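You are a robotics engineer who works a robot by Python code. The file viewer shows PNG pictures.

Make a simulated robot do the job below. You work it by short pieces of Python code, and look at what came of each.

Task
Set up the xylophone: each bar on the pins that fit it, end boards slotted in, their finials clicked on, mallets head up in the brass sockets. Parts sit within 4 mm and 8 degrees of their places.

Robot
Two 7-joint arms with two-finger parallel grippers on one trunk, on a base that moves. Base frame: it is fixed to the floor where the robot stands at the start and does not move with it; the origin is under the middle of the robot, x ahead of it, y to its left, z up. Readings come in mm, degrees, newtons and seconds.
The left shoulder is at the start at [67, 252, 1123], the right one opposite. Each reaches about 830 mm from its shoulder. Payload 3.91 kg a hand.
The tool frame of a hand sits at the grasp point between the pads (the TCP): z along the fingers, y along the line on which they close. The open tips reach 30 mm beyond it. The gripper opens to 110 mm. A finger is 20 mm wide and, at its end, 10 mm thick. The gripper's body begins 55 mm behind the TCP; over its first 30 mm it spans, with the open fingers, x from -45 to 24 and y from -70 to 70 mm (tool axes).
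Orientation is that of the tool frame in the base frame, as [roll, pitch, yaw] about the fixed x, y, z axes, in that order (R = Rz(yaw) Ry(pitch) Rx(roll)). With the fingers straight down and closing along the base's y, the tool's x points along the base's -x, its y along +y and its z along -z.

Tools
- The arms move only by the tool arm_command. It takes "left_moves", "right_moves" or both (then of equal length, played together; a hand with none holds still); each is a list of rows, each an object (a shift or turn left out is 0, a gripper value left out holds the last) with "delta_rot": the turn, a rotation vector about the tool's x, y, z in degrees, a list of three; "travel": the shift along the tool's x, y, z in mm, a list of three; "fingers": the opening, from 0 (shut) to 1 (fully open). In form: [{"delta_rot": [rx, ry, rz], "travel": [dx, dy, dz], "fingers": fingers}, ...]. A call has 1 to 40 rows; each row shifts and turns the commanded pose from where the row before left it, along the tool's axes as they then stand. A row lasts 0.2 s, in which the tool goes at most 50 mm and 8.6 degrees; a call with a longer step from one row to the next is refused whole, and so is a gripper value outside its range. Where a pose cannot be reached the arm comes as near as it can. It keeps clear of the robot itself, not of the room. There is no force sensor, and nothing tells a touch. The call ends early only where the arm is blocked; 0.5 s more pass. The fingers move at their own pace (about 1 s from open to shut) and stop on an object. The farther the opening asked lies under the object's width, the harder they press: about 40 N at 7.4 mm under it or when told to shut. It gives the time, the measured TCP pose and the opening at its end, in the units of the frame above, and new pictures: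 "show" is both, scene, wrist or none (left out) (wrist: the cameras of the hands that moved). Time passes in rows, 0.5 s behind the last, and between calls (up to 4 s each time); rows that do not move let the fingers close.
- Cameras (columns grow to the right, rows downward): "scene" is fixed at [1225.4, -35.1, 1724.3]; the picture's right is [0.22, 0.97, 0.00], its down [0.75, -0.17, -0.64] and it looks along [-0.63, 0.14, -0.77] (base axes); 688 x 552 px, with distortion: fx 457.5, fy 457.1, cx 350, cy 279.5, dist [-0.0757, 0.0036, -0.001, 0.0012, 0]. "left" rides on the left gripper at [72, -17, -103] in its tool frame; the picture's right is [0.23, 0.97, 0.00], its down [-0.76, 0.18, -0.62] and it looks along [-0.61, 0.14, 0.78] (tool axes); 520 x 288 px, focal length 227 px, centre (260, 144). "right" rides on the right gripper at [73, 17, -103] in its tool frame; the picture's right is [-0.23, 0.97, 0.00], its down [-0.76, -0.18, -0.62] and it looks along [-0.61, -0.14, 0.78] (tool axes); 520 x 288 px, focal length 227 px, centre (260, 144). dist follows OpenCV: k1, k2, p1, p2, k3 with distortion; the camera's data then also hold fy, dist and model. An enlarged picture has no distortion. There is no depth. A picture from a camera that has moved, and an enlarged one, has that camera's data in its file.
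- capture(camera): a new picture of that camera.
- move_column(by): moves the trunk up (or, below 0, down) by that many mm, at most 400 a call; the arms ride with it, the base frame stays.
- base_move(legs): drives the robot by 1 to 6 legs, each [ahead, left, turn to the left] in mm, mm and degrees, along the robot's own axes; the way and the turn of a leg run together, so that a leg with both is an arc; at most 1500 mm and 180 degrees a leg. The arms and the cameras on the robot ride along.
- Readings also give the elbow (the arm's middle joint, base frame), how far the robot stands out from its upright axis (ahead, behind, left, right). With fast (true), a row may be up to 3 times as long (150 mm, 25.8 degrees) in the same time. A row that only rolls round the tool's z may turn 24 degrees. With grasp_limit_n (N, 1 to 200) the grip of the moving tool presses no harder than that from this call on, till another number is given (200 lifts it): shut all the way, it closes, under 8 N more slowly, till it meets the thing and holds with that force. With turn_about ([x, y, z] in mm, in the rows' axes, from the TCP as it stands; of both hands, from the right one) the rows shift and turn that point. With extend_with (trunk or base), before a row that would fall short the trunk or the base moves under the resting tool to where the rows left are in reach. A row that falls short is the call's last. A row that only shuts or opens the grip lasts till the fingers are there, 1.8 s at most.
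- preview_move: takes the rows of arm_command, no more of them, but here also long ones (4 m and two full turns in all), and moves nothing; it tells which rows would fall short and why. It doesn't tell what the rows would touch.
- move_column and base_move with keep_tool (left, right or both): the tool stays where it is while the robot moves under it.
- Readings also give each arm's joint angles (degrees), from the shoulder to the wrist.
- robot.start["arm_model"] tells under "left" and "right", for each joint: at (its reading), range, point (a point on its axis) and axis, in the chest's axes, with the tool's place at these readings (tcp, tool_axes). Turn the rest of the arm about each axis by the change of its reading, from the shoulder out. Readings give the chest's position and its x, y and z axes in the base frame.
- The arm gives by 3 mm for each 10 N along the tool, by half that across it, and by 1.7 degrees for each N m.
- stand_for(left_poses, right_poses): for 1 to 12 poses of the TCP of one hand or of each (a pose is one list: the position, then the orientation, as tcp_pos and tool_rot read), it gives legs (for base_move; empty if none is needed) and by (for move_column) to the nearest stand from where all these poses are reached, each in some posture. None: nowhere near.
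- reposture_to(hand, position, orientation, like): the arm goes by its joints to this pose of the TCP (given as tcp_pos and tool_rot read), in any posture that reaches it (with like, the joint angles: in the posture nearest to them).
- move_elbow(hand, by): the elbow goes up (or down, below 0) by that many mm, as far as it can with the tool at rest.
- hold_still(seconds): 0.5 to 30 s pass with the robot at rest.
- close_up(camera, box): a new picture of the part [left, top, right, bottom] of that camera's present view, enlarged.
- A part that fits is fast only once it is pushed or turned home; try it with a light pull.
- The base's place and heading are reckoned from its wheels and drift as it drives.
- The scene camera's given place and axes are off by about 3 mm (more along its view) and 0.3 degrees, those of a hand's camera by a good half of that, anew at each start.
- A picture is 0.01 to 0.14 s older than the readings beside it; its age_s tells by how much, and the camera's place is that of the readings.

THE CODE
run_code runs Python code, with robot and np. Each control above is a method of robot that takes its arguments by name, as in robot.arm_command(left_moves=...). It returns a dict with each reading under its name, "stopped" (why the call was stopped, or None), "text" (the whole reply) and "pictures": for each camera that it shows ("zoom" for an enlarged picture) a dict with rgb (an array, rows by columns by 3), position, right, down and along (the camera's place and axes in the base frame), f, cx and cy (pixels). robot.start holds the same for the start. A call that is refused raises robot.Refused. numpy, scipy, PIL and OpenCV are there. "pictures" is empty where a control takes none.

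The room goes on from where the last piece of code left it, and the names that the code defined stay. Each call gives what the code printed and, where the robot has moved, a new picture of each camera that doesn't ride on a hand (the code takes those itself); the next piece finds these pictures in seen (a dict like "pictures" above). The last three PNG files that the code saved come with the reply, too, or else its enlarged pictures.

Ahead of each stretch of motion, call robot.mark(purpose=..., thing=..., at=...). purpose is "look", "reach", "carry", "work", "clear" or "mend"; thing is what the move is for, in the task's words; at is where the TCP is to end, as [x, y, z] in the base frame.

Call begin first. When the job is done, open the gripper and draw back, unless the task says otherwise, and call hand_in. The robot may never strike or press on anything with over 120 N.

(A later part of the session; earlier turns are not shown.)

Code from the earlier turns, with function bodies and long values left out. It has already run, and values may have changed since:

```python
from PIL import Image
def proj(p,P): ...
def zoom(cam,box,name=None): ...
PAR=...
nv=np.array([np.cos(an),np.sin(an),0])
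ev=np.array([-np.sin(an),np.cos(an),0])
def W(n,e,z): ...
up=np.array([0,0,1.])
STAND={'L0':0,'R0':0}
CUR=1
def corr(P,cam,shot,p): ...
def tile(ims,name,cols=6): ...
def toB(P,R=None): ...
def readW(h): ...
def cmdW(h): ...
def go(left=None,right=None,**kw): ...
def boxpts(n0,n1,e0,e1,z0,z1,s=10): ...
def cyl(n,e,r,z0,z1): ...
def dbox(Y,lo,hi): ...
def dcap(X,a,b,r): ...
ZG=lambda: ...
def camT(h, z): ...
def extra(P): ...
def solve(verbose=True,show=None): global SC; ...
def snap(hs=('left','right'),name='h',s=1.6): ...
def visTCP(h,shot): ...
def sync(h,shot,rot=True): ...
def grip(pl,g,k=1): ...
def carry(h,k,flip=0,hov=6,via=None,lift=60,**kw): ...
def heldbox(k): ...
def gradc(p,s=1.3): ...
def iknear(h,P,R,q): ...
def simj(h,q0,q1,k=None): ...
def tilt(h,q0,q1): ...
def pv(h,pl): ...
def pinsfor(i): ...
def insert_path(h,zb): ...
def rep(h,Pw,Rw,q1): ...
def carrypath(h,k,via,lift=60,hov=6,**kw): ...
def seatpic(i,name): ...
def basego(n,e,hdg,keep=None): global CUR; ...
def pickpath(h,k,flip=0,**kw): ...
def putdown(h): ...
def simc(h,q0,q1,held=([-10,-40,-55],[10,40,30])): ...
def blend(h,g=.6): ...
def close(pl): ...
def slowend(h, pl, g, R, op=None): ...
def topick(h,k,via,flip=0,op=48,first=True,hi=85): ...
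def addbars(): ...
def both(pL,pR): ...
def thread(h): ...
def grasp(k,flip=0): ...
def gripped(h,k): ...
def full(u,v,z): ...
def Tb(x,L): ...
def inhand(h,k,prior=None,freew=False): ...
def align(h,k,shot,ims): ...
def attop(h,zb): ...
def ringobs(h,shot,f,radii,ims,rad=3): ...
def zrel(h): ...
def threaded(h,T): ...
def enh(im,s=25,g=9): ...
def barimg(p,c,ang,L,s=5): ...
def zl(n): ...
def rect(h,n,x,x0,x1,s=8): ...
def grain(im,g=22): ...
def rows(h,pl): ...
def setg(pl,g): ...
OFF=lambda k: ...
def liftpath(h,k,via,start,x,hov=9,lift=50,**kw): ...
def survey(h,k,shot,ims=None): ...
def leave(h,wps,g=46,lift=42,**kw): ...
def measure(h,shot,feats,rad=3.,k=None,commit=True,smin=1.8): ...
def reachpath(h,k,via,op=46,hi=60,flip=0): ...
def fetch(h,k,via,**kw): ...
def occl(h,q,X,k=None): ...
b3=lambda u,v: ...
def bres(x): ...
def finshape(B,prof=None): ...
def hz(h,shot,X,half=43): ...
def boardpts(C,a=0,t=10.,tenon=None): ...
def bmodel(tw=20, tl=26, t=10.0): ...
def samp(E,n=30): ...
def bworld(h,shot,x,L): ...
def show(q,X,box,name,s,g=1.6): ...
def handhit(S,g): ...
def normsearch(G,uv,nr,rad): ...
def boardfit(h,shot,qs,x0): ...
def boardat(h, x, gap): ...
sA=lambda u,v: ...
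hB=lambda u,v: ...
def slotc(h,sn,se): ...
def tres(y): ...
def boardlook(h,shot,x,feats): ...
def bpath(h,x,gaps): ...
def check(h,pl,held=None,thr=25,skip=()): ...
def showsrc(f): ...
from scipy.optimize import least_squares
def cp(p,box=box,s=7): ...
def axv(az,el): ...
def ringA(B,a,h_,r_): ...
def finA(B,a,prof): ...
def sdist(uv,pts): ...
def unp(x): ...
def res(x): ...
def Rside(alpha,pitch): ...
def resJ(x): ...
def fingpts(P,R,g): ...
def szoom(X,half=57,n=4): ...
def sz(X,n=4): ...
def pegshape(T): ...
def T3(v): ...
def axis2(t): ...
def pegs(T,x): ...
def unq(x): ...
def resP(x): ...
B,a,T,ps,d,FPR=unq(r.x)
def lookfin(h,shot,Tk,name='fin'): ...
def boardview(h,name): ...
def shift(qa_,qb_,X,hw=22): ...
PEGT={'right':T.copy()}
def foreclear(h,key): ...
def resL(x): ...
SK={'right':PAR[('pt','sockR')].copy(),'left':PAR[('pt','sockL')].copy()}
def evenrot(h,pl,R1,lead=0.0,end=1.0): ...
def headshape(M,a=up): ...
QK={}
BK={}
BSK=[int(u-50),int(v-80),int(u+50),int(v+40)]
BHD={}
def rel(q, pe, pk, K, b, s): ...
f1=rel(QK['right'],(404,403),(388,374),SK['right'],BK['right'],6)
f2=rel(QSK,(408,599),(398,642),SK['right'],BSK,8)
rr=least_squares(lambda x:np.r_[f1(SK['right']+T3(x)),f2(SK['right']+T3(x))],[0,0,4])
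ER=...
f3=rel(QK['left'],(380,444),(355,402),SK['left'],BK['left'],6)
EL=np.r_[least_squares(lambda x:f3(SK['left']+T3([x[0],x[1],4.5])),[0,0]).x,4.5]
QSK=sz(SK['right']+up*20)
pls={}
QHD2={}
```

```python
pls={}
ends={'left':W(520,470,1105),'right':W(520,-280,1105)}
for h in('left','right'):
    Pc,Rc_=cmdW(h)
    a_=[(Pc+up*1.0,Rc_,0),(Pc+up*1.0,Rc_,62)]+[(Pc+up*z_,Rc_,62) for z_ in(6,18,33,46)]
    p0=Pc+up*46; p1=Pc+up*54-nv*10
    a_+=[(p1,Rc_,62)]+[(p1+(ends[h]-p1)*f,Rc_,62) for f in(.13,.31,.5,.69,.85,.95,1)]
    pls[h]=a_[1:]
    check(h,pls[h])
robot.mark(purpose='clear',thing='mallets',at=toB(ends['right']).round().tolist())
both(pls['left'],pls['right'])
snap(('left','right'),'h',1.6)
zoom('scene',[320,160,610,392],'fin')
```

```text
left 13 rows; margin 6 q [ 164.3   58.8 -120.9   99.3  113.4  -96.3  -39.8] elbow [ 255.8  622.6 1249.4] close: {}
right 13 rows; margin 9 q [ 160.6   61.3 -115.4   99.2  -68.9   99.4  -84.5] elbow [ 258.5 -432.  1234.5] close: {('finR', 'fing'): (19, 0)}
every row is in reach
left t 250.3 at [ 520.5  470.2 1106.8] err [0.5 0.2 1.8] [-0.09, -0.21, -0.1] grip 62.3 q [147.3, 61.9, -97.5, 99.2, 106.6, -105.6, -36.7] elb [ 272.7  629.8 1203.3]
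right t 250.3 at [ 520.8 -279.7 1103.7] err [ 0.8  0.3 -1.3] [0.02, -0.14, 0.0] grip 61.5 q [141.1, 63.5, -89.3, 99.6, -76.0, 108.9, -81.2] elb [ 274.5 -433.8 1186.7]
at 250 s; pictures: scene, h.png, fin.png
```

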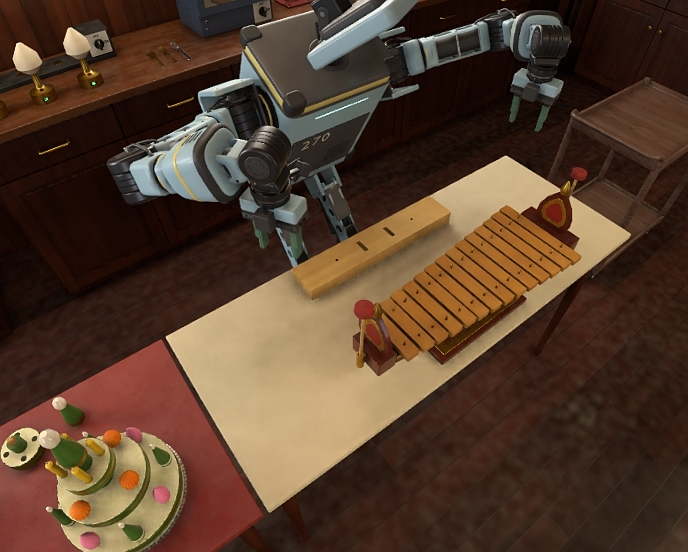

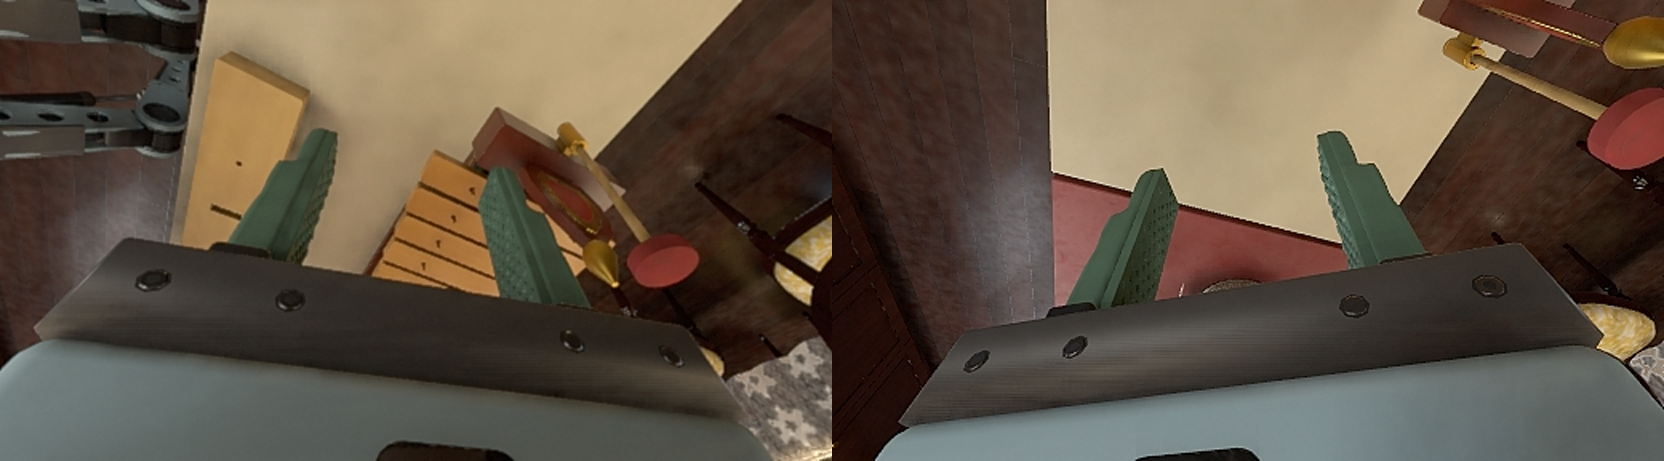

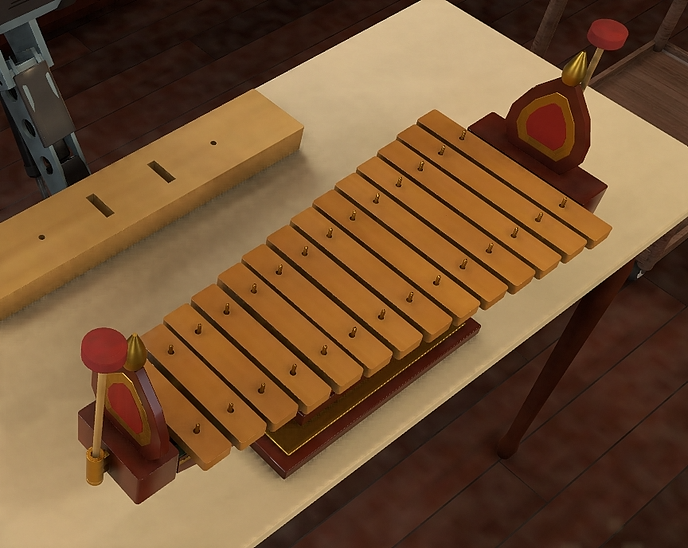

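```python
ims=[]
for h in('right','left'):
    M=SK[h]+up*165; q=sz(M-up*70)
    ims.append(q)
    X=np.r_[headshape(M)[96:192],finA(PEGT[h]-up*12,up,FPR)[::3]]
    show(q,X,[140,0,560,548],'e'+h[0],1.5)
tile([np.array(Image.open('er.png')),np.array(Image.open('el.png'))],'ends',2) if False else None
A=np.hstack([np.array(Image.open('er.png')),np.array(Image.open('el.png'))]); Image.fromarray(A).save('ends.png')
z1=robot.close_up(camera='scene',box=[365,245,500,365])['pictures']['zoom']['rgb']; z2=robot.close_up(camera='scene',box=[455,195,590,315])['pictures']['zoom']['rgb']
Image.fromarray(np.hstack([z1,z2])).save('bars.png')
now=robot.capture(camera='scene')['pictures']['scene']['rgb']; st=robot.start['pictures']['scene']['rgb']
Image.fromarray(np.hstack([st,now])).save('cmp.png')
import os
for f in('er.png','el.png'): os.remove(f)
```

```text
at 250 s; pictures: ends.png, bars.png, cmp.png
```

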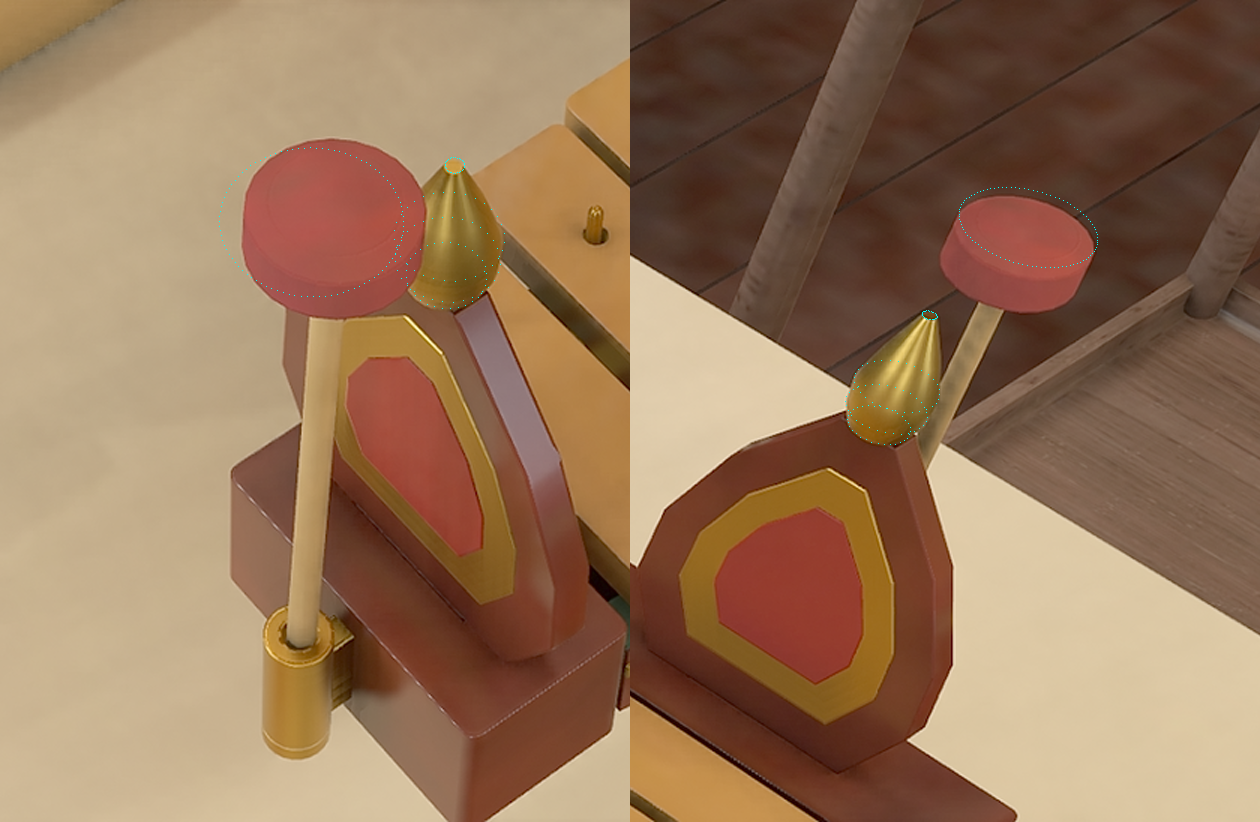

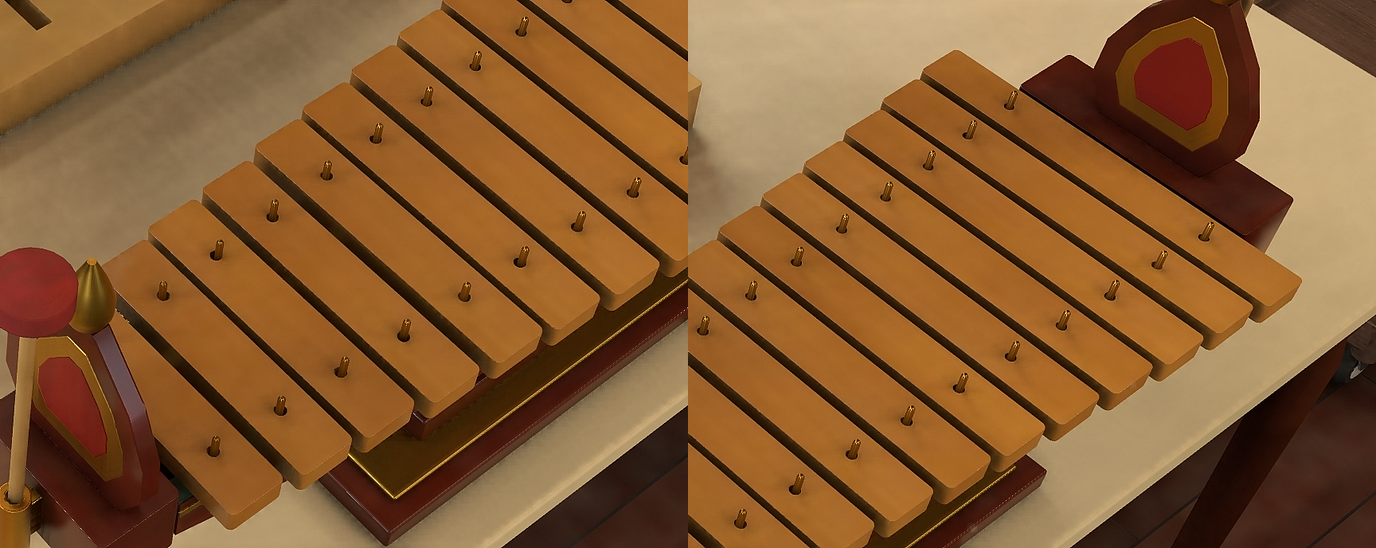

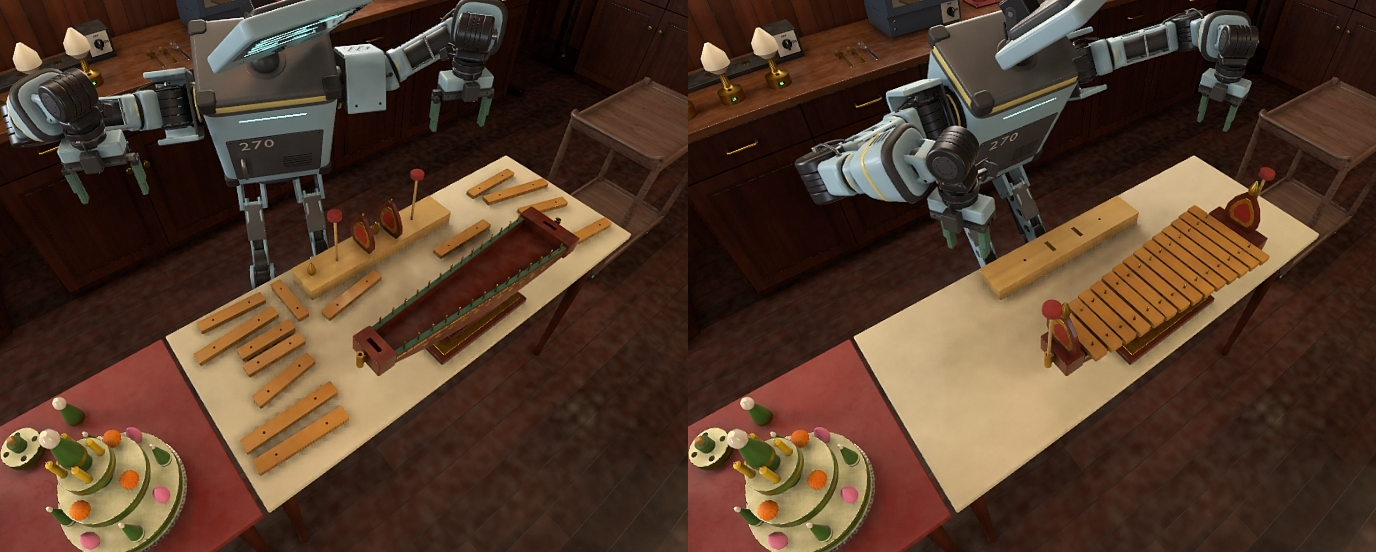

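```python
snap(('left','right'),'h',1); STAND['L30']=CUR; STAND['R39']=CUR
QE={}
QE['right']=corr(PAR,'right','R39',zoom('right',[370,0,520,110]))
QE['left']=corr(PAR,'left','L30',zoom('left',[290,65,470,190]))
for h in('right','left'):
    M=SK[h]+up*165
    X=np.r_[headshape(M)[96:],finA(PEGT[h]-up*12,up,FPR)[::2],ringA(SK[h],up,0,8.5)]
    show(QE[h],X,[0,0,520,288],'e'+h[0],2.6); print(QE[h]['rgb'].shape)
```

```text
(288, 520, 3)
(288, 520, 3)
at 250 s; pictures: h.png, er.png, el.png
```

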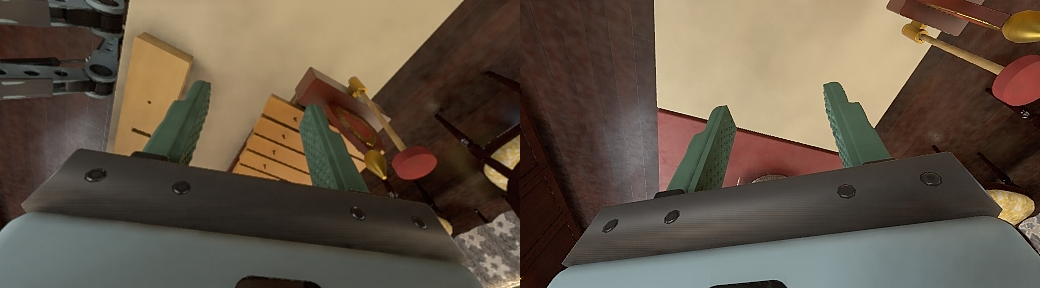

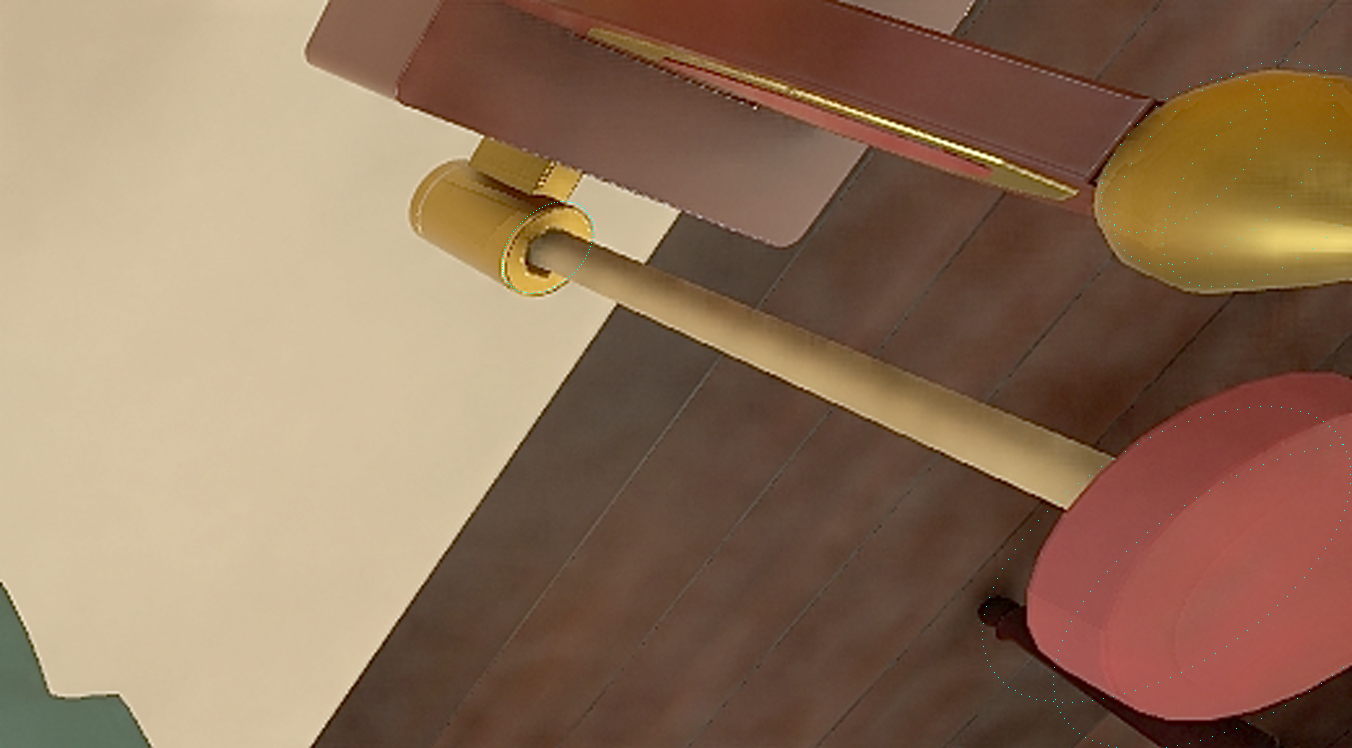

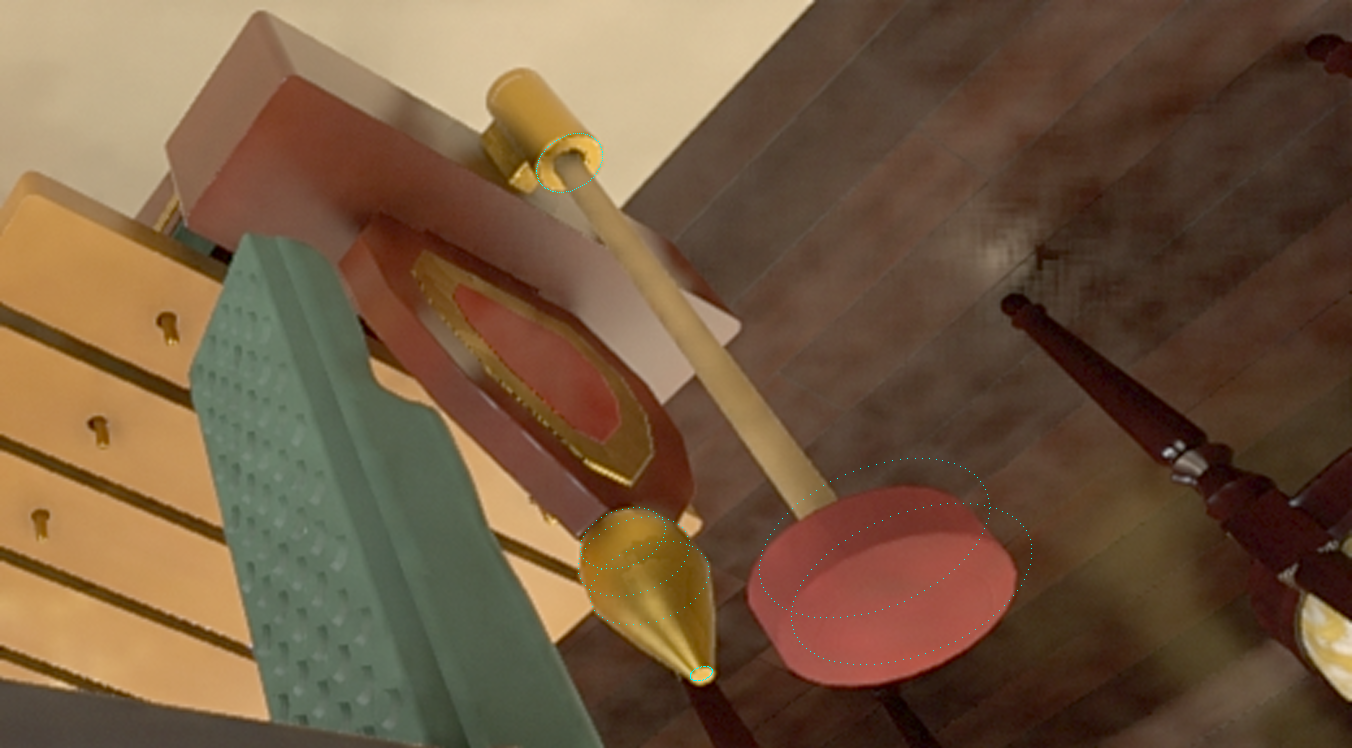

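```python
sh={'right':(np.array([22,-9])/1.5,np.array([47,-33])/2.6),'left':(np.array([-4,9])/1.5,np.array([-13,25])/2.6)}
for h,q in zip(('right','left'),ims):
    M=SK[h]+up*165
    f=lambda x:np.r_[proj(q,M+T3(x))-proj(q,M)-sh[h][0],proj(QE[h],M+T3(x))-proj(QE[h],M)-sh[h][1]]
    rr=least_squares(f,[0,0,0]); o=np.hypot(*rr.x[:2])
    print(h,'head off',rr.x.round(1),'res',rr.fun.round(1),'lean deg',np.degrees(np.arctan((o-0.55)/165)).round(1))
```

```text
right head off [1.1 4.8 0.3] res [-0.4  0.2  0.3 -0.2] lean deg 1.5
left head off [ 2.2 -5.   0.5] res [ 0.6 -0.2 -0.6 -0.1] lean deg 1.7
at 250 s; pictures: none, as the robot has not moved
```

Request:
hand_in()

```text
Handed in.
```

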